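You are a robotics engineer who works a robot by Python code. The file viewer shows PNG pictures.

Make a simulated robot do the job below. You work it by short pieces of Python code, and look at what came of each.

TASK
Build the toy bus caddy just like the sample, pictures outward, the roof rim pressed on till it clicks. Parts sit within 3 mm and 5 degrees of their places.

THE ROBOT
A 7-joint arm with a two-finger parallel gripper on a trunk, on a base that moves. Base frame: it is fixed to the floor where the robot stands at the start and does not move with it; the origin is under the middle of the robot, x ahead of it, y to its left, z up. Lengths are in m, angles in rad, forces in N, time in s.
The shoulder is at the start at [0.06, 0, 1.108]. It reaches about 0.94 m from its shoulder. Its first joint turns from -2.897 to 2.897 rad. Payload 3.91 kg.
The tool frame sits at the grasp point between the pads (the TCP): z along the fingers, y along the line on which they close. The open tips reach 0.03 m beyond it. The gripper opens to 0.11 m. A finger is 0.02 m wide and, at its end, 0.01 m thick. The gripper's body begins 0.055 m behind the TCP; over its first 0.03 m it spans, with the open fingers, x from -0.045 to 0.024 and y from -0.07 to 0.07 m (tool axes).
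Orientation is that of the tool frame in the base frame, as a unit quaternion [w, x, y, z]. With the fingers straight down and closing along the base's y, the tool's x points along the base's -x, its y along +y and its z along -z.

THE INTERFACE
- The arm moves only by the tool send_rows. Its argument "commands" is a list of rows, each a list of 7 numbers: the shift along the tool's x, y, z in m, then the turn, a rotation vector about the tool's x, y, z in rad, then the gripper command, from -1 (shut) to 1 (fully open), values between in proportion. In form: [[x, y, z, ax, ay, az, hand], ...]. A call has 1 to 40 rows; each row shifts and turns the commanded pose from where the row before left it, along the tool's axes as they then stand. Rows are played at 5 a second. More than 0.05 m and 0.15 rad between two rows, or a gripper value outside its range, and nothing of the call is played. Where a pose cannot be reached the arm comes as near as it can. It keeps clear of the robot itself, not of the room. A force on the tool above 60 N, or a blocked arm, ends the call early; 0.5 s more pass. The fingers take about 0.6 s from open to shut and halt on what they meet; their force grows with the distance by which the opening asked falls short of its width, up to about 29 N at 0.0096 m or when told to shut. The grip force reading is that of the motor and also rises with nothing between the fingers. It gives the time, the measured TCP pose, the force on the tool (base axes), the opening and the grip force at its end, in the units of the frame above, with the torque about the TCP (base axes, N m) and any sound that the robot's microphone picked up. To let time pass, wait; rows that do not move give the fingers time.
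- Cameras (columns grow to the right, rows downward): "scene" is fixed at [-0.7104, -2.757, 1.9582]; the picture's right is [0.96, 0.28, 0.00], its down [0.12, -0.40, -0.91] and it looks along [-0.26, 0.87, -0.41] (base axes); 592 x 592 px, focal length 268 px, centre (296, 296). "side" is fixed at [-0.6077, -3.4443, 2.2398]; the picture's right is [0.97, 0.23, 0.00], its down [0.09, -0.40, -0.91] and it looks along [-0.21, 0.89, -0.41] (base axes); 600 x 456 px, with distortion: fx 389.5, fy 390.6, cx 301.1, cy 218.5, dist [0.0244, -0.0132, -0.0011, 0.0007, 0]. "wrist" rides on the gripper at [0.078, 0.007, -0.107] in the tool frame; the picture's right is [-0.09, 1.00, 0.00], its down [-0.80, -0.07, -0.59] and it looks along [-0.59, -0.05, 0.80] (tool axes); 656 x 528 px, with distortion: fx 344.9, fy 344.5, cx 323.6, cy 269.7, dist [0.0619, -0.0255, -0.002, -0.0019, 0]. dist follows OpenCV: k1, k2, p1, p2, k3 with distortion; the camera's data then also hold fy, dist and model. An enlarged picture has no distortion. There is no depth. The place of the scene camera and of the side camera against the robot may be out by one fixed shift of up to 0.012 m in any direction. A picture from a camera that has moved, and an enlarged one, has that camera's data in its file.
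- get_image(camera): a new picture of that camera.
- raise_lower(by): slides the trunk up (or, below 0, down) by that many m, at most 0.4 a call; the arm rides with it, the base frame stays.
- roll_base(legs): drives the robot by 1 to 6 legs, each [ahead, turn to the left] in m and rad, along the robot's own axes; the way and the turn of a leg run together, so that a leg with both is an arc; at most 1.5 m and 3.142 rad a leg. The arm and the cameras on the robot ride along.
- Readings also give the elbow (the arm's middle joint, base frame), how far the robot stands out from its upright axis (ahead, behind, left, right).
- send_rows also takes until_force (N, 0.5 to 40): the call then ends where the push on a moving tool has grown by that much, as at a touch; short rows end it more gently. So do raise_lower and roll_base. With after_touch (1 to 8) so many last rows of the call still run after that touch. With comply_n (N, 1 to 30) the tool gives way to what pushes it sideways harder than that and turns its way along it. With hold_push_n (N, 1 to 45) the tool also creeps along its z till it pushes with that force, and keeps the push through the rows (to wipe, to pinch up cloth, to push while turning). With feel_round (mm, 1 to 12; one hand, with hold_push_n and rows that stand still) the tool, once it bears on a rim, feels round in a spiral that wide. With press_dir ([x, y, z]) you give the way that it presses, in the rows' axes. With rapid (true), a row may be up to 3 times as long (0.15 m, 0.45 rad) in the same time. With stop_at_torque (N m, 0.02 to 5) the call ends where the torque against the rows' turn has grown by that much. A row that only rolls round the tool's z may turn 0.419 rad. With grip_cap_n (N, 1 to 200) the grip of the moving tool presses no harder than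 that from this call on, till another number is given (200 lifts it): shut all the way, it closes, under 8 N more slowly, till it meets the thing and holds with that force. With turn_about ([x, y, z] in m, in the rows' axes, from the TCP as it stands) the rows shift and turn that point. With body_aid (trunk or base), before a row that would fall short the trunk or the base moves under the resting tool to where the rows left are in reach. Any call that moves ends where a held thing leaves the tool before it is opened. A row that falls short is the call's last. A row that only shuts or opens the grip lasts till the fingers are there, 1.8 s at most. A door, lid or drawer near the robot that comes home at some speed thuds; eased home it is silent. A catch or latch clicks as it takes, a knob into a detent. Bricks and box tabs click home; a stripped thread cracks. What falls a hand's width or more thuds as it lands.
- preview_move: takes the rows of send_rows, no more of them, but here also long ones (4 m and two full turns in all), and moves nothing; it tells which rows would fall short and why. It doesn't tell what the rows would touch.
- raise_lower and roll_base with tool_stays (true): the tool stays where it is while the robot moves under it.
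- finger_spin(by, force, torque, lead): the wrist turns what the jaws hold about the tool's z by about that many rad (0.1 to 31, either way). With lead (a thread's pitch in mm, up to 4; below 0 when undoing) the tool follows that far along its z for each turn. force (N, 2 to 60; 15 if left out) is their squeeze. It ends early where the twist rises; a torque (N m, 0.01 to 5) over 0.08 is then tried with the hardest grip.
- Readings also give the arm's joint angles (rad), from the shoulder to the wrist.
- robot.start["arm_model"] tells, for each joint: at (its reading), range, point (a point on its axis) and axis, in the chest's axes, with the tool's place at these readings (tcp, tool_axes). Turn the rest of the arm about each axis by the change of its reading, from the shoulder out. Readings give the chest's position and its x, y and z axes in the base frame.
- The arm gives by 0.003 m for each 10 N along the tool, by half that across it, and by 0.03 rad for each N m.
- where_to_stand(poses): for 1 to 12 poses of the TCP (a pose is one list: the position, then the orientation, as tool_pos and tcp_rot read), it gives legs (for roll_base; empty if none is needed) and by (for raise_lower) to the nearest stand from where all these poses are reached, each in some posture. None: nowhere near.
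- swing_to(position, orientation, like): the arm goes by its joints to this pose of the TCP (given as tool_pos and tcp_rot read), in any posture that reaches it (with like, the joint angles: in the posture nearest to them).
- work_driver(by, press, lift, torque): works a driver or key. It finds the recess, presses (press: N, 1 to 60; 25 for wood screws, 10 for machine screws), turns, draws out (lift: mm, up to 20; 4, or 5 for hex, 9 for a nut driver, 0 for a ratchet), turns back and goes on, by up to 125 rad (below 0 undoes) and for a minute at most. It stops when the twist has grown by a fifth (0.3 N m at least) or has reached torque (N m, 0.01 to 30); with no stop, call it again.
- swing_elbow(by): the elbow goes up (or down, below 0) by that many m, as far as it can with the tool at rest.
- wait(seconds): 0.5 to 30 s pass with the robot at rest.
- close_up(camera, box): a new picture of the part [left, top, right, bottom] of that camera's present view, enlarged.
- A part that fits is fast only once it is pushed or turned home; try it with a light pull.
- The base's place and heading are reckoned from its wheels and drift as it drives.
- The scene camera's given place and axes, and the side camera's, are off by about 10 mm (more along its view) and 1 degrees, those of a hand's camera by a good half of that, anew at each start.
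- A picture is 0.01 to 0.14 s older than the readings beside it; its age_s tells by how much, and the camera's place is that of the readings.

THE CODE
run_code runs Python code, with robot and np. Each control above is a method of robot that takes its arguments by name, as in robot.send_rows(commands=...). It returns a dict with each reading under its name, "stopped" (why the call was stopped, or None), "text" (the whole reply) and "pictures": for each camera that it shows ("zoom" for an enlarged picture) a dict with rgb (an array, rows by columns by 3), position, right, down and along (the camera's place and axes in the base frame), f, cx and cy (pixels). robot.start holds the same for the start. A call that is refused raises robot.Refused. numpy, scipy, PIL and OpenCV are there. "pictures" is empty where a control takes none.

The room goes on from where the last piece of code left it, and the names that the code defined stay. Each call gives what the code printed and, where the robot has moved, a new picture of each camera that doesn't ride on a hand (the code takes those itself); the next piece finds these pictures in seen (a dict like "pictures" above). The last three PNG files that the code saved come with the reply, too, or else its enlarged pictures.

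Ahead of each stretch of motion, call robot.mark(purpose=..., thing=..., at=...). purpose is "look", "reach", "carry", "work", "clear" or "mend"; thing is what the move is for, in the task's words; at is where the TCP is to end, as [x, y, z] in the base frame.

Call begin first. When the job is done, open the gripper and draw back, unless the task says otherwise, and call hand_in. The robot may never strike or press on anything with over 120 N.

Request:
begin()

```text
The code runs in /workdir/runs/start0.
t: 0.0
tool_pos: [-0.0016, -0.4173, 1.0548]
tcp_rot: [0.0, 0.0, 1.0, -0.001]
contact_force: [-0.7, -0.5, -1.2]
torque: [0.0, 0.01, 0.02]
grip_width: 0.1101
gripper_force: 0.1
joint angles: [1.674, 0.264, -0.051, 2.039, 0.017, 0.841, -1.735]
elbow: [0.0439, -0.1356, 1.4656]
trunk travel left (down, up): [-0.553, 0.057]
robot x, y, heading: [-0.0015, -0.0015, 0.001]
stands out: [0.25, 0.25, 0.258, 0.487]
chest position: [-0.0, -0.0004, 1.1082]
chest axes: [[1.0, 0.0, 0.0], [0.0, 1.0, 0.0001], [0.0, -0.0001, 1.0]]
at 0 s; pictures: scene, side
```

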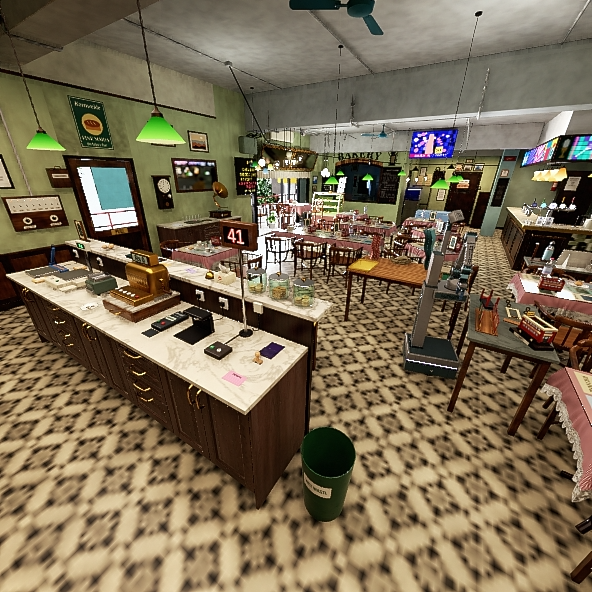

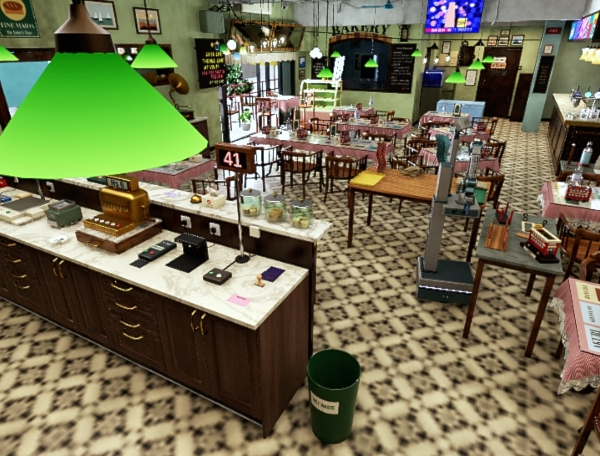

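```python
from PIL import Image
import json
print({k:(v if k!='pictures' else None) for k,v in robot.start.items()})
def save(p,name):
    Image.fromarray(p['rgb']).save(name)
a=robot.close_up(camera='scene',box=[465,275,565,375]); p=a['pictures']['zoom']; save(p,'z1.png'); print({k:v for k,v in p.items() if k!='rgb'}, p['rgb'].shape)
b=robot.close_up(camera='side',box=[470,190,570,290]); p=b['pictures']['zoom']; save(p,'z2.png'); print({k:v for k,v in p.items() if k!='rgb'}, p['rgb'].shape)
w=robot.get_image(camera='wrist'); p=w['pictures']['wrist']; save(p,'w.png'); print({k:v for k,v in p.items() if k!='rgb'})
```

```text
{'stopped': None, 'text': 't: 0.0\ntool_pos: [-0.0016, -0.4173, 1.0548]\ntcp_rot: [0.0, 0.0, 1.0, -0.001]\ncontact_force: [-0.7, -0.5, -1.2]\ntorque: [0.0, 0.01, 0.02]\ngrip_width: 0.1101\ngripper_force: 0.1\njoint angles: [1.674, 0.264, -0.051, 2.039, 0.017, 0.841, -1.735]\nelbow: [0.0439, -0.1356, 1.4656]\ntrunk travel left (down, up): [-0.553, 0.057]\nrobot x, y, heading: [-0.0015, -0.0015, 0.001]\nstands out: [0.25, 0.25, 0.258, 0.487]\nchest position: [-0.0, -0.0004, 1.1082]\nchest axes: [[1.0, 0.0, 0.0], [0.0, 1.0, 0.0001], [0.0, -0.0001, 1.0]]', 't': 0.0, 'tool_pos': [-0.0016, -0.4173, 1.0548], 'tcp_rot': [0.0, 0.0, 1.0, -0.001], 'contact_force': [-0.7, -0.5, -1.2], 'torque': [0.0, 0.01, 0.02], 'grip_width': 0.1101, 'gripper_force': 0.1, 'joint angles': [1.674, 0.264, -0.051, 2.039, 0.017, 0.841, -1.735], 'elbow': [0.0439, -0.1356, 1.4656], 'trunk travel left (down, up)': [-0.553, 0.057], 'robot x, y, heading': [-0.0015, -0.0015, 0.001], 'stands out': [0.25, 0.25, 0.258, 0.487], 'chest position': [-0.0, -0.0004, 1.1082], 'chest axes': [[1.0, 0.0, 0.0], [0.0, 1.0, 0.0001], [0.0, -0.0001, 1.0]], 'pictures': None, 'arm_model': {'at': [1.67447, 0.26302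, -0.04992, 2.0382, 0.01745, 0.84073, -1.73433], 'range': [[-2.86234, 2.86234], [-1.46608, 2.05949], [-2.56563, 2.56563], [0.03491, 2.56563], [-2.86234, 2.86234], [-2.00713, 2.00713], [-3.00197, 3.00197]], 'point': [[0.06, 0.0001, -0.1599], [0.06, 0.0001, 0.0001], [0.057, -0.0294, 0.1101], [0.0442, -0.1342, 0.3572], [0.0271, -0.2415, 0.3107], [-0.0017, -0.4165, 0.152], [-0.0017, -0.4166, 0.082]], 'axis': [[0.0, -0.0001, -1.0], [0.9946, -0.1035, 0.0], [-0.0269, -0.2585, 0.9656], [0.9884, -0.1513, -0.013], [-0.1213, -0.7353, -0.6667], [0.9867, -0.1628, 0.0], [0.0, -0.0002, -1.0]], 'slides': [False, False, False, False, False, False, False], 'tcp': [-0.0017, -0.4166, -0.053], 'tool_axes': [[-1.0, 0.0001, 0.0], [0.0001, 1.0, -0.0002], [0.0, -0.0002, -1.0]]}}
{'position': array([-0.7104, -2.757 ,  1.9582]), 'right': array([0.959 , 0.2836, 0.    ]), 'down': array([ 0.1174, -0.3971, -0.9102]), 'along': array([-0.2581,  0.8729, -0.4141]), 'f': 1589.1, 'cx': -1000.5, 'cy': 124.3, 'age_s': 0.097} (592, 592, 3)
{'position': array([-0.6077, -3.4443,  2.2398]), 'right': array([0.9743, 0.2252, 0.    ]), 'down': array([ 0.0915, -0.3957, -0.9138]), 'along': array([-0.2058,  0.8903, -0.4062]), 'f': 1779.2, 'cx': -691.9, 'cy': 128.7, 'age_s': 0.09} (453, 600, 3)
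{'position': array([-0.0802, -0.4106,  1.1631]), 'right': array([ 8.92e-02,  9.96e-01, -6.00e-04]), 'down': array([ 0.8014, -0.0714,  0.5937]), 'along': array([ 0.5913, -0.0535, -0.8047]), 'f': 344.9, 'cx': 323.6, 'cy': 269.7, 'fy': 344.5, 'dist': array([ 0.0619, -0.0255, -0.002 , -0.0019,  0.    ]), 'model': 'radial', 'age_s': 0.099}
at 0 s; pictures: z1.png, z2.png, w.png
```

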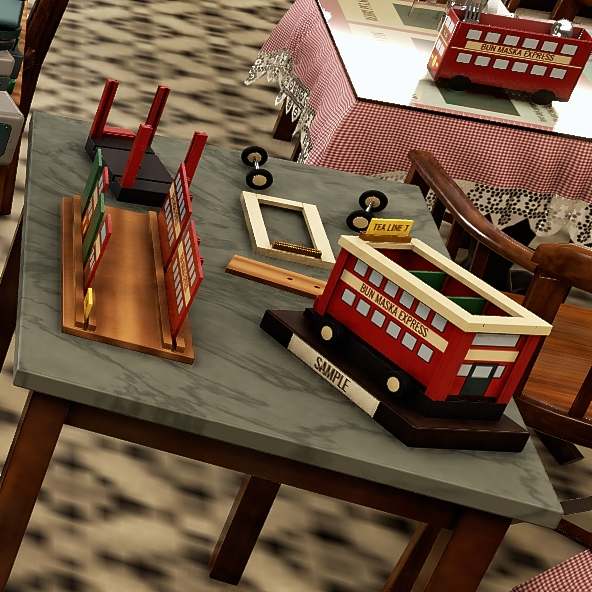

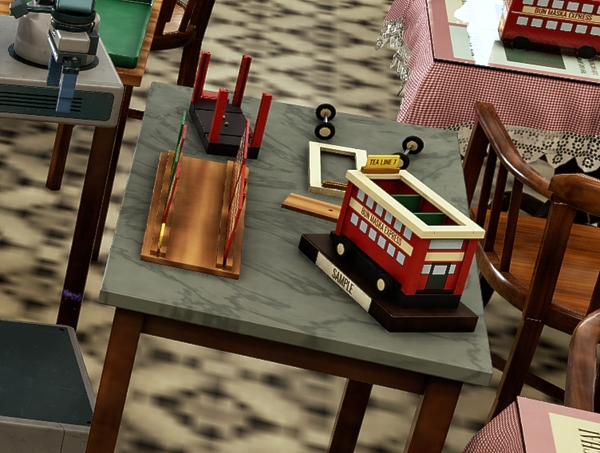

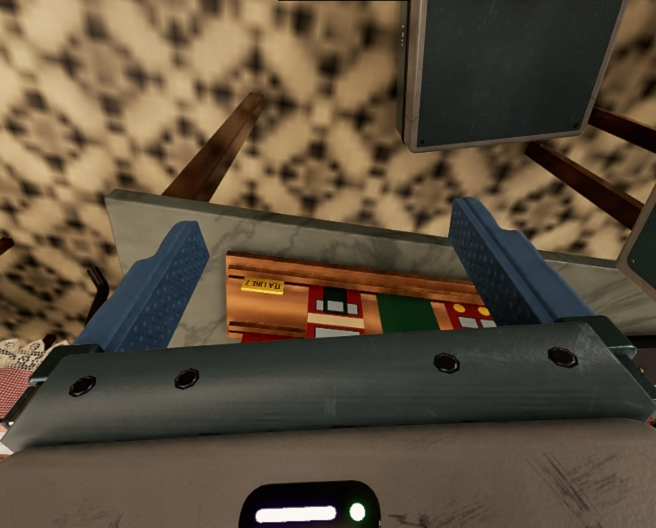

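```python
import cv2
def zoom(cam,box,name=None,scale=None):
    a=robot.close_up(camera=cam,box=box); p=a['pictures']['zoom']
    if name:
        im=Image.fromarray(p['rgb'])
        if scale: im=im.resize((int(im.width*scale),int(im.height*scale)),Image.LANCZOS)
        im.save(name)
    return p
p1=zoom('scene',[470,285,520,340],'z1.png',1.7)
p2=zoom('scene',[500,295,560,355],'z2.png',1.7)
p3=zoom('side',[480,198,550,256],'z3.png',2)
for p in (p1,p2,p3): print({k:v for k,v in p.items() if k!='rgb'}, p['rgb'].shape)
```

```text
{'position': array([-0.7104, -2.757 ,  1.9582]), 'right': array([0.959 , 0.2836, 0.    ]), 'down': array([ 0.1174, -0.3971, -0.9102]), 'along': array([-0.2581,  0.8729, -0.4141]), 'f': 2889.2, 'cx': -1846.0, 'cy': 118.4, 'age_s': 0.097} (592, 592, 3)
{'position': array([-0.7104, -2.757 ,  1.9582]), 'right': array([0.959 , 0.2836, 0.    ]), 'down': array([ 0.1174, -0.3971, -0.9102]), 'along': array([-0.2581,  0.8729, -0.4141]), 'f': 2648.5, 'cx': -2012.8, 'cy': 9.9, 'age_s': 0.097} (592, 592, 3)
{'position': array([-0.6077, -3.4443,  2.2398]), 'right': array([0.9743, 0.2252, 0.    ]), 'down': array([ 0.0915, -0.3957, -0.9138]), 'along': array([-0.2058,  0.8903, -0.4062]), 'f': 3067.3, 'cx': -1372.0, 'cy': 159.1, 'age_s': 0.09} (453, 600, 3)
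at 0 s; pictures: z1.png, z2.png, z3.png
```

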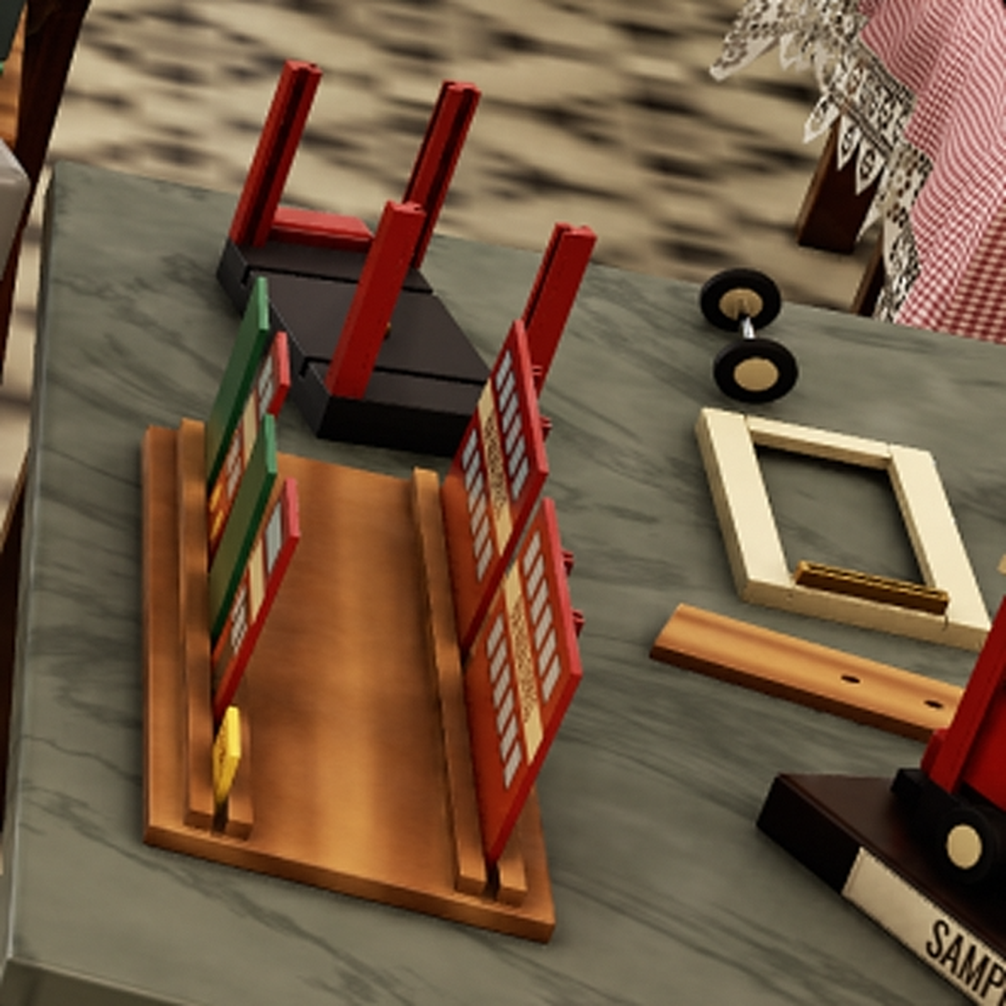

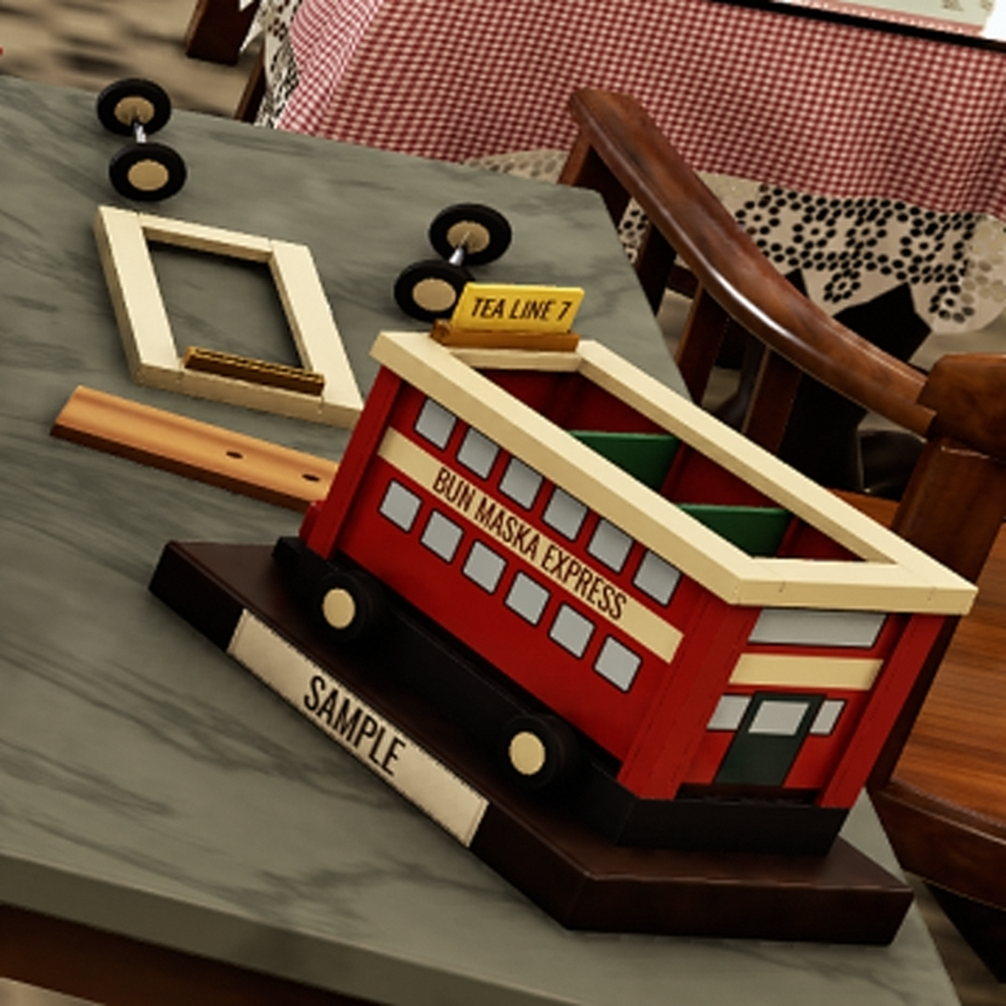

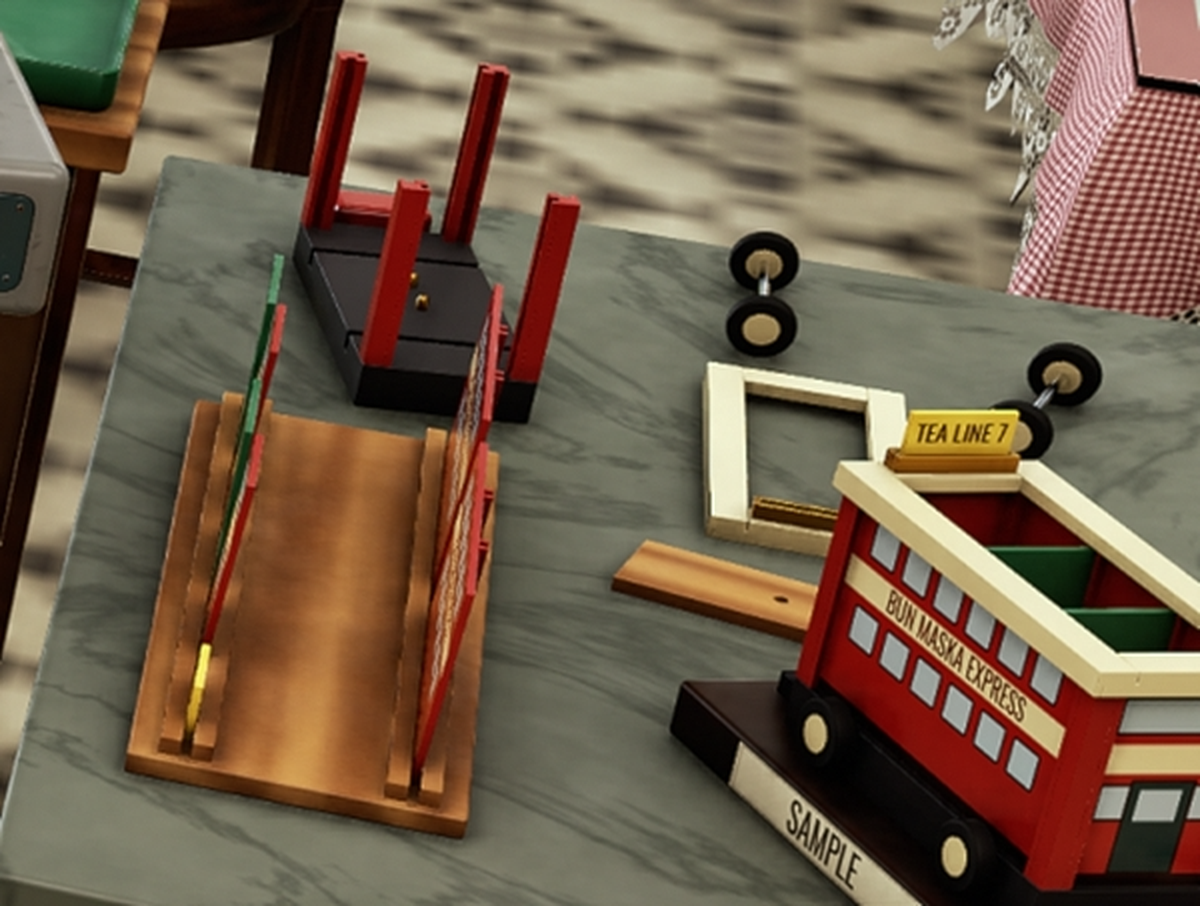

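```python
from scipy.spatial.transform import Rotation as Rot
np.set_printoptions(precision=4,suppress=True,linewidth=150)
def camR(p): return np.array([p['right'],p['down'],p['along']]).T
def ray(p,u,v):
    fy=p.get('fy',p['f'])
    if p.get('dist') is not None:
        K=np.array([[p['f'],0,p['cx']],[0,fy,p['cy']],[0,0,1.]])
        x,y=cv2.undistortPoints(np.array([[[u,v]]],float),K,np.array(p['dist'],float))[0,0]
    else:
        x,y=(u-p['cx'])/p['f'],(v-p['cy'])/fy
    d=camR(p)@np.array([x,y,1.]); return np.array(p['position'],float),d/np.linalg.norm(d)
def proj(p,X):
    X=np.atleast_2d(np.array(X,float)); c=(X-p['position'])@camR(p)
    x,y=c[:,0]/c[:,2],c[:,1]/c[:,2]
    if p.get('dist') is not None:
        k1,k2,p1_,p2_,k3=p['dist']; r2=x*x+y*y; s=1+k1*r2+k2*r2*r2+k3*r2**3
        x,y=x*s+2*p1_*x*y+p2_*(r2+2*x*x), y*s+p1_*(r2+2*y*y)+2*p2_*x*y
    return np.c_[x*p['f']+p['cx'],y*p.get('fy',p['f'])+p['cy']]
def tri(obs):
    A=np.zeros((3,3));b=np.zeros(3);rs=[]
    for p,u,v in obs:
        o,d=ray(p,u,v);M=np.eye(3)-np.outer(d,d);A+=M;b+=M@o;rs.append((o,M))
    X=np.linalg.solve(A,b); return X,[round(float(np.linalg.norm(M@(X-o))),4) for o,M in rs]
def onz(p,u,v,z):
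    o,d=ray(p,u,v); return o+d*(z-o[2])/d[2]
S0=a['pictures']['zoom']; D0=b['pictures']['zoom']; W0=w['pictures']['wrist']
print('table corner',tri([(S0,14,372),(W0,106,197)]),tri([(D0,101,290),(W0,106,197)]),tri([(S0,14,372),(D0,101,290)]))
print('rack corner',tri([(S0,62,324),(W0,226,255)]),tri([(D0,139,254),(W0,226,255)]))
pg=zoom('scene',[400,220,500,320],'z1.png',1.7)
pg2=zoom('side',[410,130,520,240],'z2.png',2)
pw=zoom('wrist',[200,220,520,360],'z3.png',2)
print({k:v for k,v in pw.items() if k!='rgb'}, pw['rgb'].shape)
```

```text
table corner (array([ 0.0708, -0.6734,  0.7901]), [0.0011, 0.0011]) (array([ 0.0725, -0.6616,  0.8106]), [0.0103, 0.0103]) (array([ 0.0781, -0.6639,  0.8005]), [0.0143, 0.0143])
rack corner (array([ 0.1526, -0.5535,  0.8065]), [0.0033, 0.0033]) (array([ 0.149 , -0.5471,  0.8252]), [0.0104, 0.0104])
{'position': array([-0.0802, -0.4106,  1.1631]), 'right': array([ 0.0892,  0.996 , -0.0006]), 'down': array([ 0.8014, -0.0714,  0.5937]), 'along': array([ 0.5913, -0.0535, -0.8047]), 'f': 715.6, 'cx': 253.9, 'cy': 221.6, 'age_s': 0.099} (527, 656, 3)
at 0 s; pictures: z1.png, z2.png, z3.png
```

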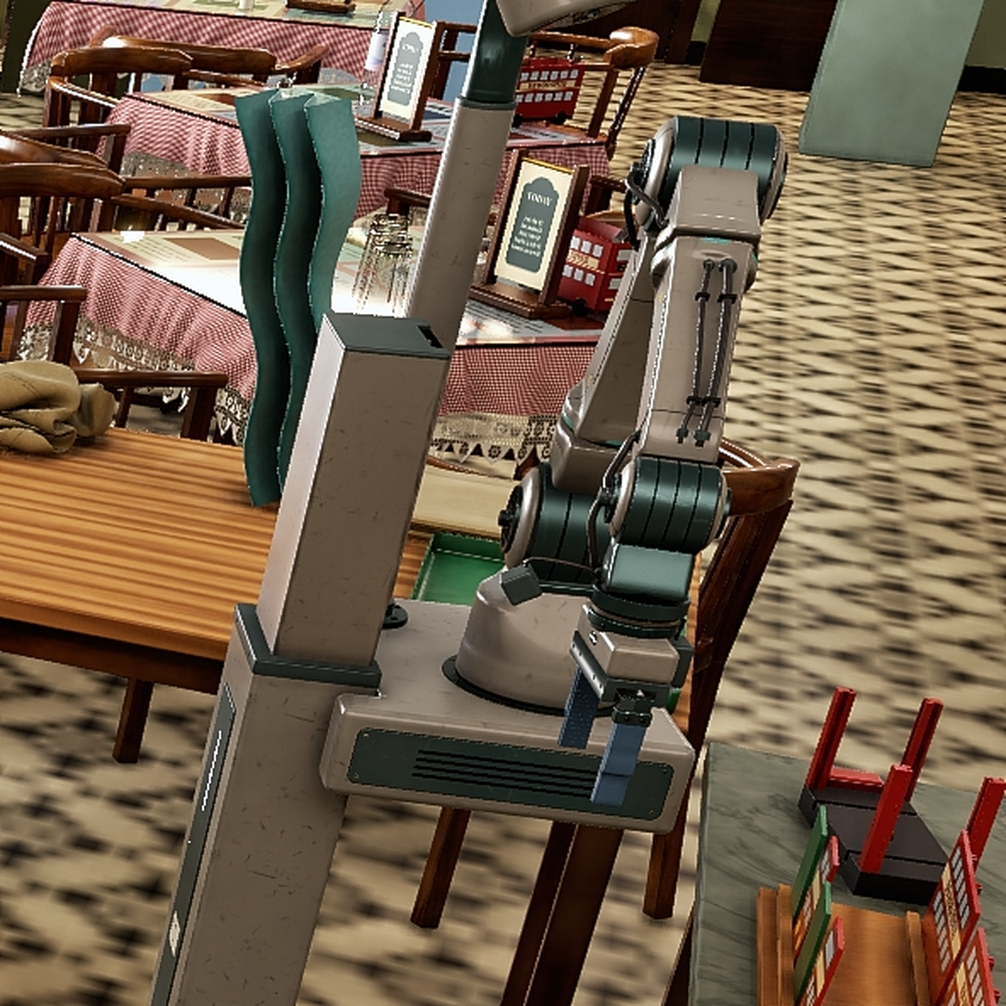

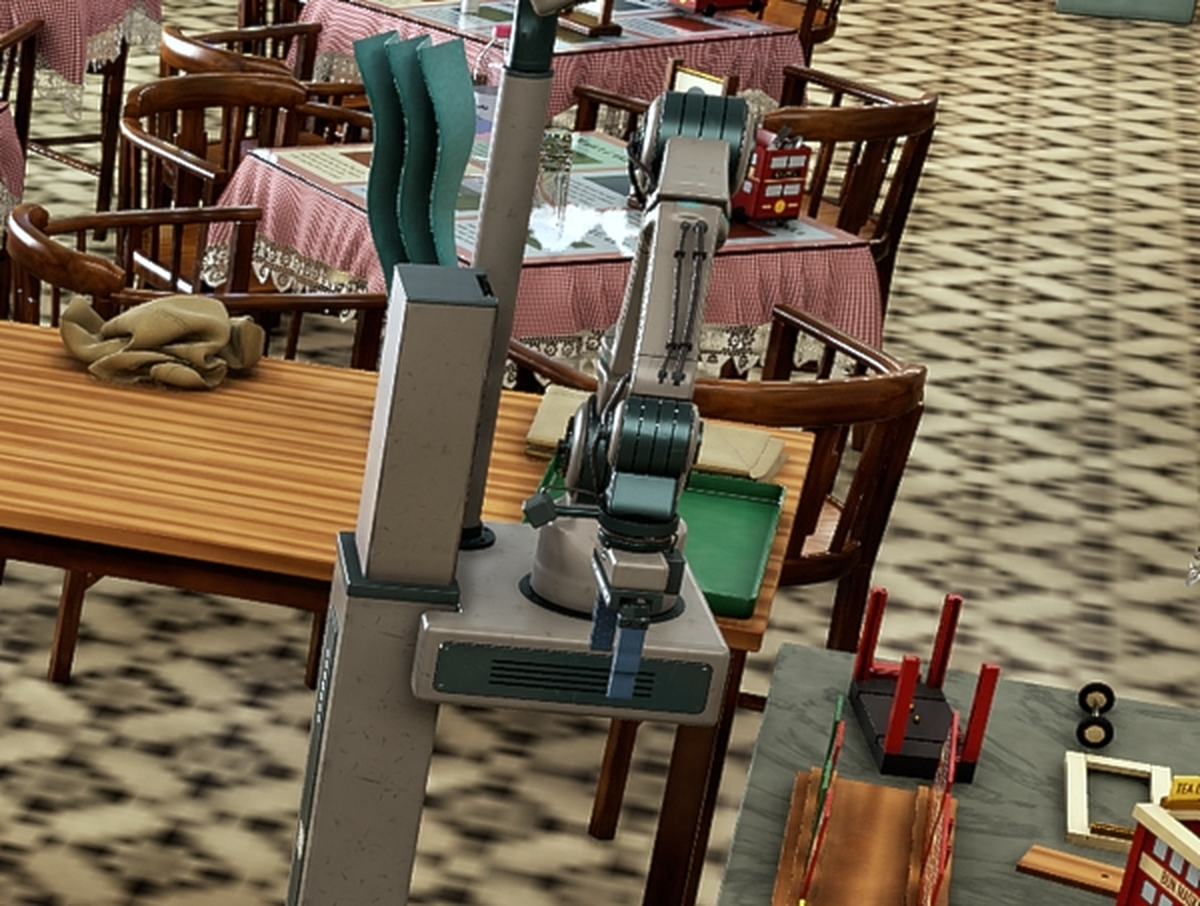

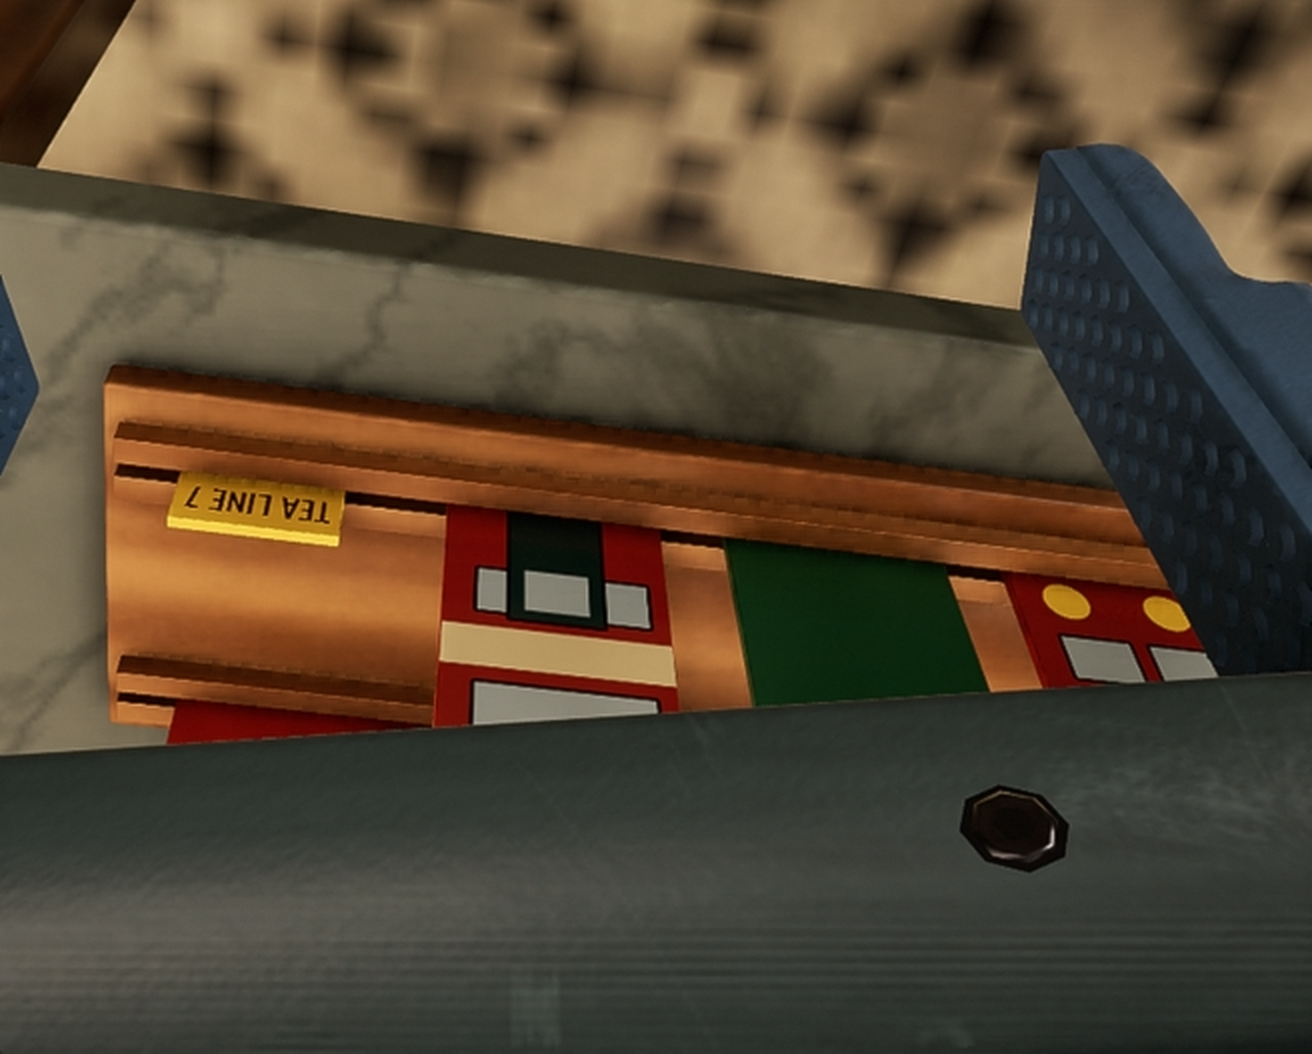

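```python
print(onz(W0,106,197,.79),onz(W0,615,266,.79))
print('base corner',onz(W0,410,152,.2),onz(W0,583,135,.2))
tip=np.array([[-0.0016,-0.4173-0.06,1.0248],[-0.0016,-0.4173+0.06,1.0248]])
print(proj(pg,tip)*1.7, proj(pg2,tip)*2)
for z in (0.74,0.76,0.79):
  print(z)
  for n,(u,v),(u2,v2) in [('t near R',(14,372),(101,290)),('t near L',(32,111),(153,82)),('t far R',(563,512),(492,372)),('t far L',(418,185),(458,130)),('chassis rearL',(118,203),(207,154)),('chassis frontL',(85,152),(190,117)),('wheel1',(259,190),(324,139)),('wheel2',(372,213),(412,156)),('rim',(253,256),(309,193)),('strip',(225,272),(282,207))]:
    print(n,onz(S0,u,v,z),onz(D0,u2,v2,z))
```

```text
[ 0.0697 -0.673   0.79  ] [ 0.2224 -0.0573  0.79  ]
base corner [ 0.2482 -0.2019  0.2   ] [0.25   0.2465 0.2   ]
[[586.6853 798.7287]
 [552.2437 741.172 ]] [[599.5938 719.4813]
 [581.3183 670.6114]]
0.74
t near R [ 0.1056 -0.5833  0.74  ] [ 0.1182 -0.5162  0.74  ]
t near L [0.3805 0.4212 0.74  ] [0.3908 0.5096 0.74  ]
t far R [ 0.657  -0.7367  0.74  ] [ 0.6771 -0.6601  0.74  ]
t far L [0.9246 0.2579 0.74  ] [0.9551 0.373  0.74  ]
chassis rearL [0.4111 0.0362 0.74  ] [0.4218 0.128  0.74  ]
chassis frontL [0.4202 0.2454 0.74  ] [0.4287 0.3204 0.74  ]
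wheel1 [0.6564 0.1589 0.74  ] [0.6718 0.261  0.74  ]
wheel2 [0.8008 0.114  0.74  ] [0.8203 0.2103 0.74  ]
rim [ 0.554 -0.11   0.74 ] [ 0.5724 -0.0205  0.74  ]
strip [ 0.4924 -0.1806  0.74  ] [ 0.5062 -0.0976  0.74  ]
0.76
t near R [ 0.0922 -0.619   0.76  ] [ 0.1085 -0.5552  0.76  ]
t near L [0.3626 0.369  0.76  ] [0.3775 0.4569 0.76  ]
t far R [ 0.6346 -0.7698  0.76  ] [ 0.66   -0.6972  0.76  ]
t far L [0.8977 0.2084 0.76  ] [0.9343 0.3221 0.76  ]
chassis rearL [ 0.3926 -0.0096  0.76  ] [0.4081 0.0803 0.76  ]
chassis frontL [0.4016 0.1961 0.76  ] [0.4148 0.2702 0.76  ]
wheel1 [0.634 0.111 0.76 ] [0.6547 0.2116 0.76  ]
wheel2 [0.776  0.0669 0.76  ] [0.8013 0.1615 0.76  ]
rim [ 0.5332 -0.1535  0.76  ] [ 0.5567 -0.0661  0.76  ]
strip [ 0.4726 -0.2229  0.76  ] [ 0.4913 -0.1422  0.76  ]
0.79
t near R [ 0.0722 -0.6725  0.79  ] [ 0.094  -0.6138  0.79  ]
t near L [0.3358 0.2908 0.79  ] [0.3575 0.3778 0.79  ]
t far R [ 0.6009 -0.8196  0.79  ] [ 0.6343 -0.7529  0.79  ]
t far L [0.8575 0.1341 0.79  ] [0.903  0.2457 0.79  ]
chassis rearL [ 0.365  -0.0784  0.79  ] [0.3875 0.0089 0.79  ]
chassis frontL [0.3738 0.1222 0.79  ] [0.3941 0.1949 0.79  ]
wheel1 [0.6003 0.0392 0.79  ] [0.6291 0.1375 0.79  ]
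wheel2 [ 0.7388 -0.0038  0.79  ] [0.7727 0.0884 0.79  ]
rim [ 0.5021 -0.2187  0.79  ] [ 0.5331 -0.1346  0.79  ]
strip [ 0.443  -0.2864  0.79  ] [ 0.469  -0.2091  0.79  ]
at 0 s; pictures: none, as the robot has not moved
```

```python
import time,pickle
def q2R(q): return Rot.from_quat([q[1],q[2],q[3],q[0]]).as_matrix()
def R2q(R): x,y,z,w_=Rot.from_matrix(R).as_quat(); return [float(w_),float(x),float(y),float(z)]
R0=np.diag([-1.,1,-1])
def Ryaw(deg,tilt=0): return Rot.from_euler('z',deg,degrees=True).as_matrix()@R0@Rot.from_euler('y',tilt,degrees=True).as_matrix()
ST={'r':robot.start}
def pose(): return np.array(ST['r']['tool_pos'],float),q2R(ST['r']['tcp_rot'])
V={}
def mosaic(name,k=4,region=(0,0,656,352)):
    full=robot.get_image(camera='wrist'); fp=full['pictures']['wrist']
    F=344.9*k; Wd,Hd=int(656*k),int(360*k); cx,cy=323.6*k,269.7*k
    acc=np.zeros((Hd,Wd,3),np.float32); wt=np.zeros((Hd,Wd),np.float32)
    bw,bh=656/k,528/k
    l,t,r_,b_=region
    nx=max(1,int(np.ceil((r_-l-bw)/(bw*0.92)))+1); ny=max(1,int(np.ceil((b_-t-bh)/(bh*0.92)))+1)
    for x in np.linspace(l,r_-bw,nx):
        for y in np.linspace(t,b_-bh,ny):
            p=robot.close_up(camera='wrist',box=[int(x),int(y),int(x+bw),int(y+bh)])['pictures']['zoom']
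            s=F/p['f']; M=np.array([[s,0,cx-s*p['cx']],[0,s,cy-s*p['cy']]])
            h,w_=p['rgb'].shape[:2]
            m=np.minimum.outer(np.minimum(np.arange(h),np.arange(h)[::-1]),np.minimum(np.arange(w_),np.arange(w_)[::-1])).astype(np.float32)
            m=np.clip(m-2,0,40)
            wm=cv2.warpAffine(m,M,(Wd,Hd))
            acc+=cv2.warpAffine(p['rgb'].astype(np.float32),M,(Wd,Hd),flags=cv2.INTER_CUBIC)*wm[...,None]; wt+=wm
    img=np.clip(acc/np.maximum(wt,1e-6)[...,None],0,255).astype(np.uint8)
    tp,tR=pose()
    v=dict(rgb=img,position=fp['position'],right=fp['right'],down=fp['down'],along=fp['along'],f=F,cx=cx,cy=cy,tp=tp,tR=tR,raw=fp,grip=ST['r']['grip_width'],joints=ST['r']['joint angles'])
    V[name]=v; return v
def show(v,name,box=None,width=1400,gamma=1.0,grid=True,pts=None,lines=None):
    img=v['rgb']
    if box is None: box=(0,0,img.shape[1],img.shape[0])
    l,t,r_,b_=[int(x) for x in box]; s=width/(r_-l)
    M=np.array([[s,0,-l*s],[0,s,-t*s]])
    src=img if s>0.7 else cv2.GaussianBlur(img,(0,0),0.4/s)
    im=cv2.warpAffine(src,M,(width,int((b_-t)*s)),flags=cv2.INTER_CUBIC)
    if gamma!=1: im=(255*(im/255.)**gamma).astype(np.uint8)
    im=np.ascontiguousarray(im)
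    if grid:
        step=[x for x in (10,20,50,100,200,500) if x*s>=70][0]
        for x in range((l//step+1)*step,r_,step):
            X=int((x-l)*s); cv2.line(im,(X,0),(X,10),(0,255,255),1); cv2.putText(im,str(x),(X-16,24),0,0.45,(0,255,255),1)
        for y in range((t//step+1)*step,b_,step):
            Y=int((y-t)*s); cv2.line(im,(0,Y),(10,Y),(0,255,255),1); cv2.putText(im,str(y),(12,Y+5),0,0.45,(0,255,255),1)
    if pts is not None:
        for u,vv in pts: cv2.drawMarker(im,(int(round((u-l)*s)),int(round((vv-t)*s))),(0,255,0),cv2.MARKER_CROSS,9,1)
    if lines is not None:
        for L in lines:
            P=np.round((np.array(L)-[l,t])*s*16).astype(np.int32); cv2.polylines(im,[P],False,(0,255,255),1,cv2.LINE_AA,4)
    Image.fromarray(im).save(name)
t0=time.time(); v=mosaic('v0'); print(time.time()-t0)
print(robot.get_image(camera='wrist').keys())
show(v,'a.png',width=1600)
```

```text
18.986751317977905
dict_keys(['stopped', 'text', 'taken', 'pictures'])
at 0 s; pictures: a.png
```

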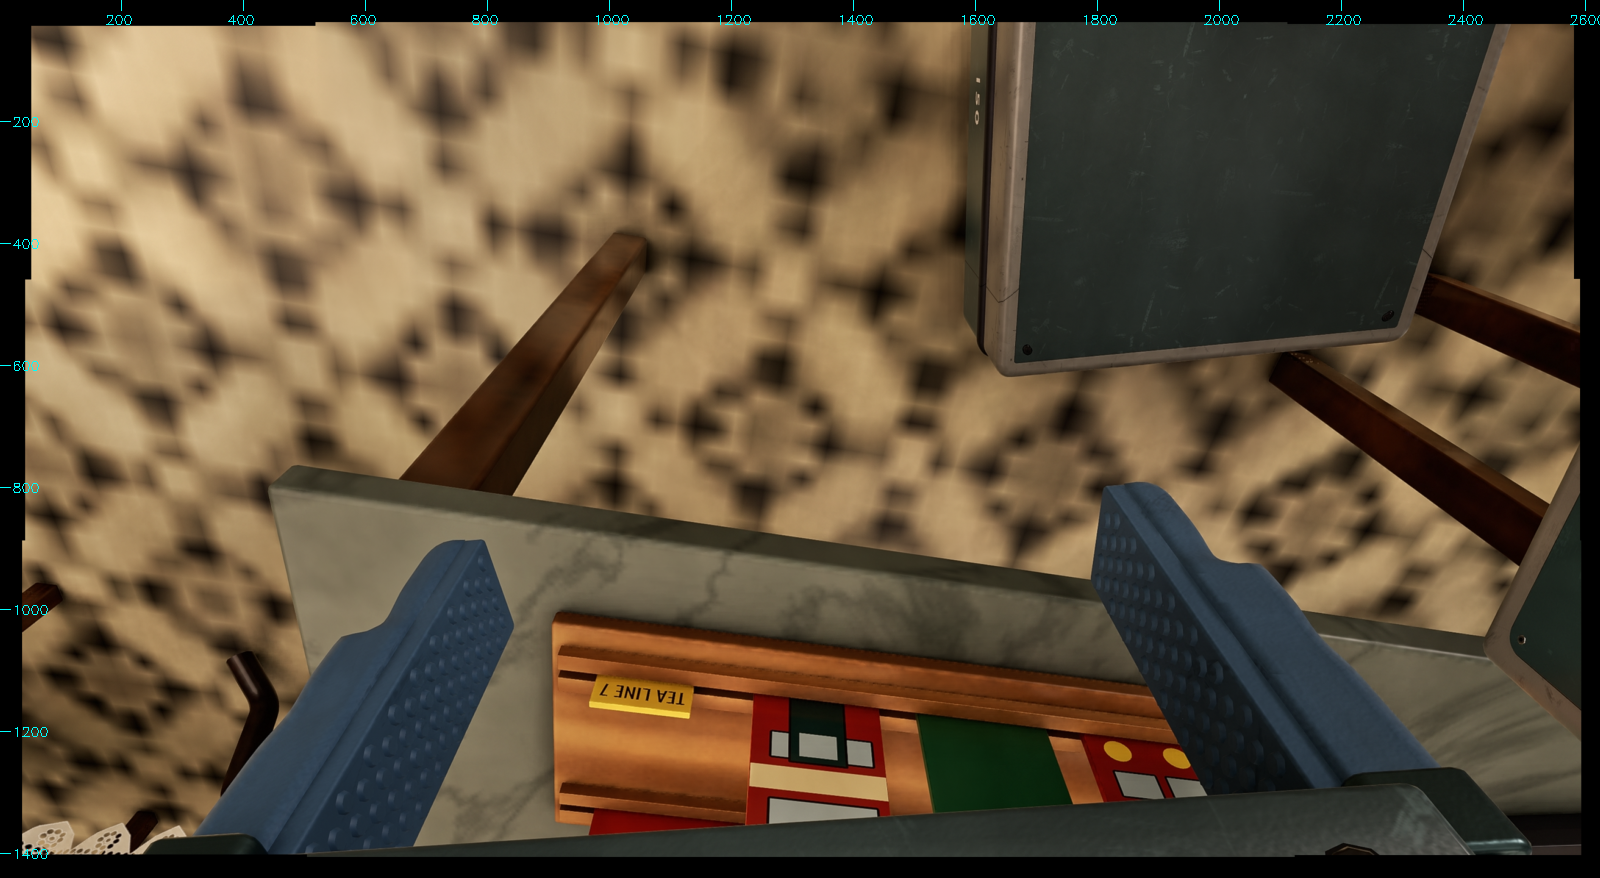

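```python
from scipy.spatial.transform import Slerp
from scipy.interpolate import CubicSpline
G={'g':1.0}; CMD={'p':None,'R':None}
def gcmd(wd): return float(np.clip(wd/0.11*2-1,-1,1))
def brief(r):
    R=q2R(r['tcp_rot']); e=Rot.from_matrix(R@R0.T).as_euler('ZYX',degrees=True)
    extra={k:r[k] for k in r if k not in ('stopped','text','t','tool_pos','tcp_rot','contact_force','torque','grip_width','gripper_force','joint angles','elbow','trunk travel left (down, up)','robot x, y, heading','stands out','chest position','chest axes','pictures','taken')}
    print('t',r['t'],'pos',r['tool_pos'],'ypr',np.round(e,2),'F',r['contact_force'],'T',r['torque'],'w',r['grip_width'],'gf',r['gripper_force'],'stop',r['stopped'],extra)
def to_rows(poses,grips,start=None):
    p,R=start if start is not None else pose(); rows=[]
    for (p2,R2),g in zip(poses,grips):
        rows.append([*(R.T@(p2-p)),*Rot.from_matrix(R.T@R2).as_rotvec(),g]); p,R=p2,R2
    return [[float(x) for x in r] for r in rows]
def path(points,R_end=None,blend=0.04,v=0.04,wv=0.12,rot_span=(0,1),start=None,yaw_by=None,nmin=2):
    p,R=start if start is not None else pose()
    P=[p]+[np.array(x,float) for x in points]
    if R_end is None: R_end=R
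    dense=[P[0]]
    for i in range(1,len(P)-1):
        a_,b_=P[i-1]-P[i],P[i+1]-P[i]; la,lb=np.linalg.norm(a_),np.linalg.norm(b_)
        bl=blend[i-1] if hasattr(blend,'__len__') else blend
        A=P[i]+a_/la*min(bl,la*(0.5 if i>1 else 1)); B=P[i]+b_/lb*min(bl,lb*(0.5 if i<len(P)-2 else 1))
        dense+=list(np.linspace(dense[-1],A,40)[1:])
        dense+=[(1-t)**2*A+2*t*(1-t)*P[i]+t*t*B for t in np.linspace(0,1,30)[1:]]
    dense+=list(np.linspace(dense[-1],P[-1],60)[1:]); dense=np.array(dense)
    s=np.r_[0,np.cumsum(np.linalg.norm(np.diff(dense,axis=0),axis=1)+1e-9)]; L=s[-1]
    if yaw_by is None:
        rv=Rot.from_matrix(R_end@R.T).as_rotvec(); ang=np.linalg.norm(rv); Rf=lambda f:Rot.from_rotvec(rv*f).as_matrix()@R
    else:
        Z=lambda f:Rot.from_euler('z',yaw_by*f,degrees=True).as_matrix()
        rv=Rot.from_matrix((Z(1)@R).T@R_end).as_rotvec(); ang=abs(np.radians(yaw_by))+np.linalg.norm(rv); Rf=lambda f:Z(f)@R@Rot.from_rotvec(rv*f).as_matrix()
    fr=np.clip((s/L-rot_span[0])/(rot_span[1]-rot_span[0]),0,1); fr=0.5*fr+0.5*fr*fr*(3-2*fr)
    tau=np.r_[0,np.cumsum(np.maximum(np.diff(s)/v,np.diff(fr)*ang/wv))]; T=tau[-1]
    n=max(nmin,int(np.ceil(T+1.4)))
    wts=np.ones(n); 
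    if n>=4: wts[0]=wts[-1]=0.45; wts[1]=wts[-2]=0.85
    tt=np.cumsum(wts)/wts.sum()*T
    return [(np.array([np.interp(t,tau,dense[:,k]) for k in range(3)]),Rf(np.interp(t,tau,fr))) for t in tt]
def send(rows,**kw):
    r=robot.send_rows(commands=rows,**kw); ST['r']=r; G['g']=rows[-1][6]; brief(r); return r
def go(points,R_end=None,width=None,gspan=(0,1),preview=False,settle=0,kw={},**pk):
    ps=path(points,R_end,**pk); n=len(ps)
    g0=G['g']; g1=g0 if width is None else gcmd(width)
    gs=[g0+(g1-g0)*float(np.clip(((i+1)/n-gspan[0])/(gspan[1]-gspan[0]),0,1)) for i in range(n)]
    rows=to_rows(ps,gs,pk.get('start'))+[[0,0,0,0,0,0,g1]]*settle
    if preview: print(n,robot.preview_move(commands=rows[:40])['text']); return
    CMD['p'],CMD['R']=ps[-1]
    while rows:
        r=send(rows[:40],**kw); rows=rows[40:]
        if r['stopped']: break
    return r
go([[0.19,-0.38,1.06]],Ryaw(-15),preview=True)
robot.mark(purpose='reach',thing='first axle with wheels (passing over the panel rack)',at=[0.19,-0.38,1.06])
r=go([[0.19,-0.38,1.06]],Ryaw(-15)); print(r['text'])
v=mosaic('v1'); show(v,'a.png',width=1700)
```

```text
7 every row is in reach
t 1.8 pos [0.1899, -0.3791, 1.0598] ypr [-14.93  -0.11   0.01] F [1.3, 0.6, 0.0] T [0.02, 0.0, 0.01] w 0.1101 gf 0.0 stop None {"joints allow a turn about the tool's z of": [4.189, -2.094]}
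t: 1.8
tool_pos: [0.1899, -0.3791, 1.0598]
tcp_rot: [0.001, 0.13, 0.992, 0.0]
contact_force: [1.3, 0.6, 0.0]
torque: [0.02, 0.0, 0.01]
grip_width: 0.1101
gripper_force: 0.0
joint angles: [1.272, 0.209, 0.033, 2.1, -0.007, 0.833, -0.972]
elbow: [0.094, -0.1155, 1.4747]
joints allow a turn about the tool's z of: [4.189, -2.094]
trunk travel left (down, up): [-0.553, 0.057]
robot x, y, heading: [-0.0015, -0.0015, 0.001]
stands out: [0.25, 0.25, 0.258, 0.45]
chest position: [0.0001, -0.0004, 1.1082]
chest axes: [[1.0, 0.0, -0.0002], [0.0, 1.0, 0.0001], [0.0002, -0.0001, 1.0]]
at 2 s; pictures: scene, side, a.png
```

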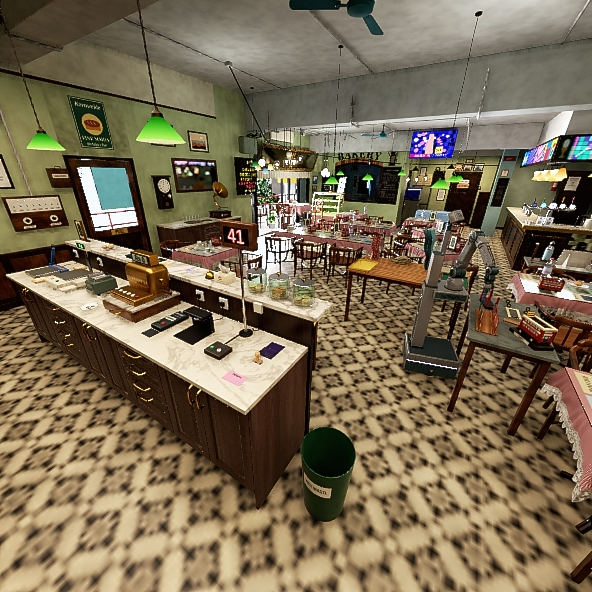

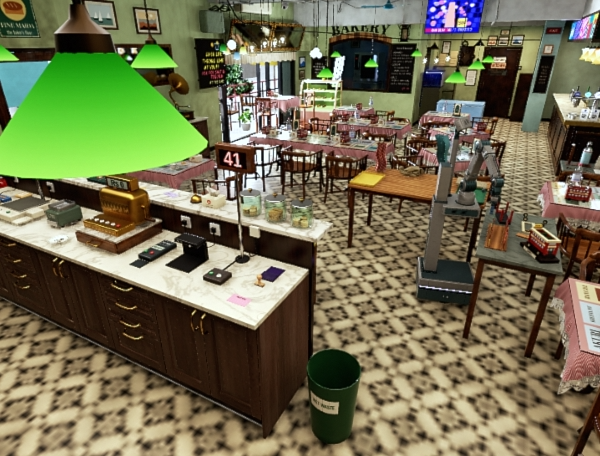

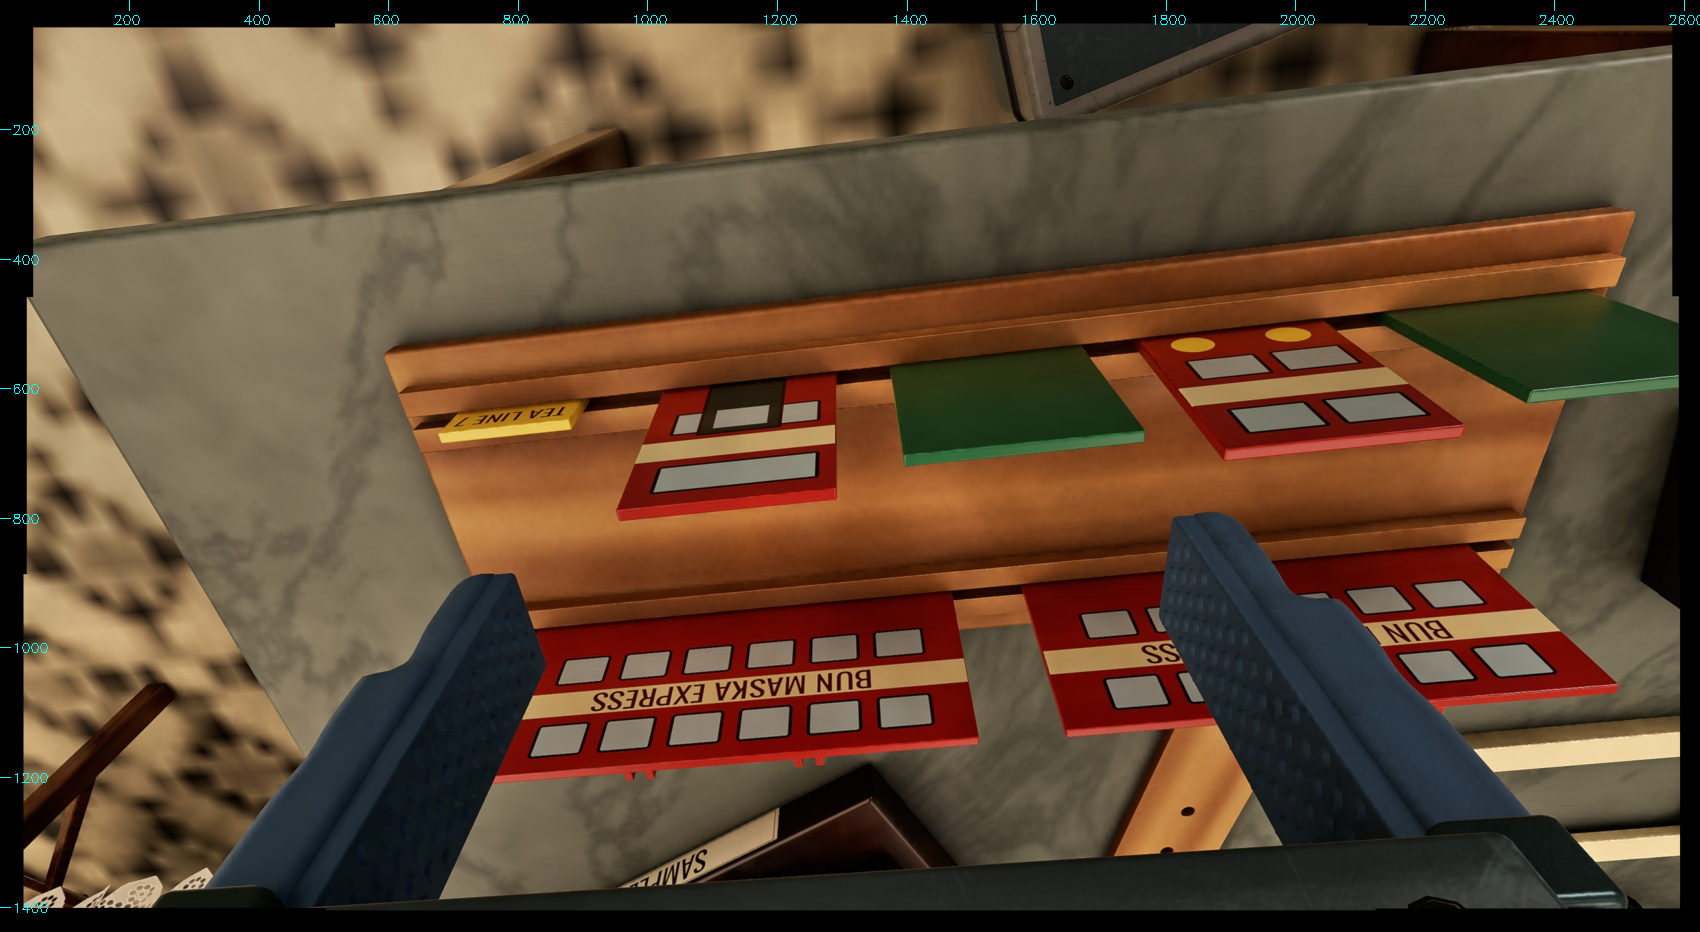

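```python
robot.mark(purpose='reach',thing='first axle with wheels',at=[0.35,-0.25,1.06])
r=go([[0.35,-0.25,1.06]],Ryaw(-15))
v=mosaic('v2'); show(v,'a.png',width=1700,gamma=0.8)
```

```text
t 3.7 pos [0.3493, -0.2516, 1.0613] ypr [-15.06   0.26   0.2 ] F [-0.4, -0.1, 0.3] T [-0.02, 0.0, 0.01] w 0.1101 gf 0.1 stop None {"joints allow a turn about the tool's z of": [3.491, -3.665]}
at 4 s; pictures: scene, side, a.png
```

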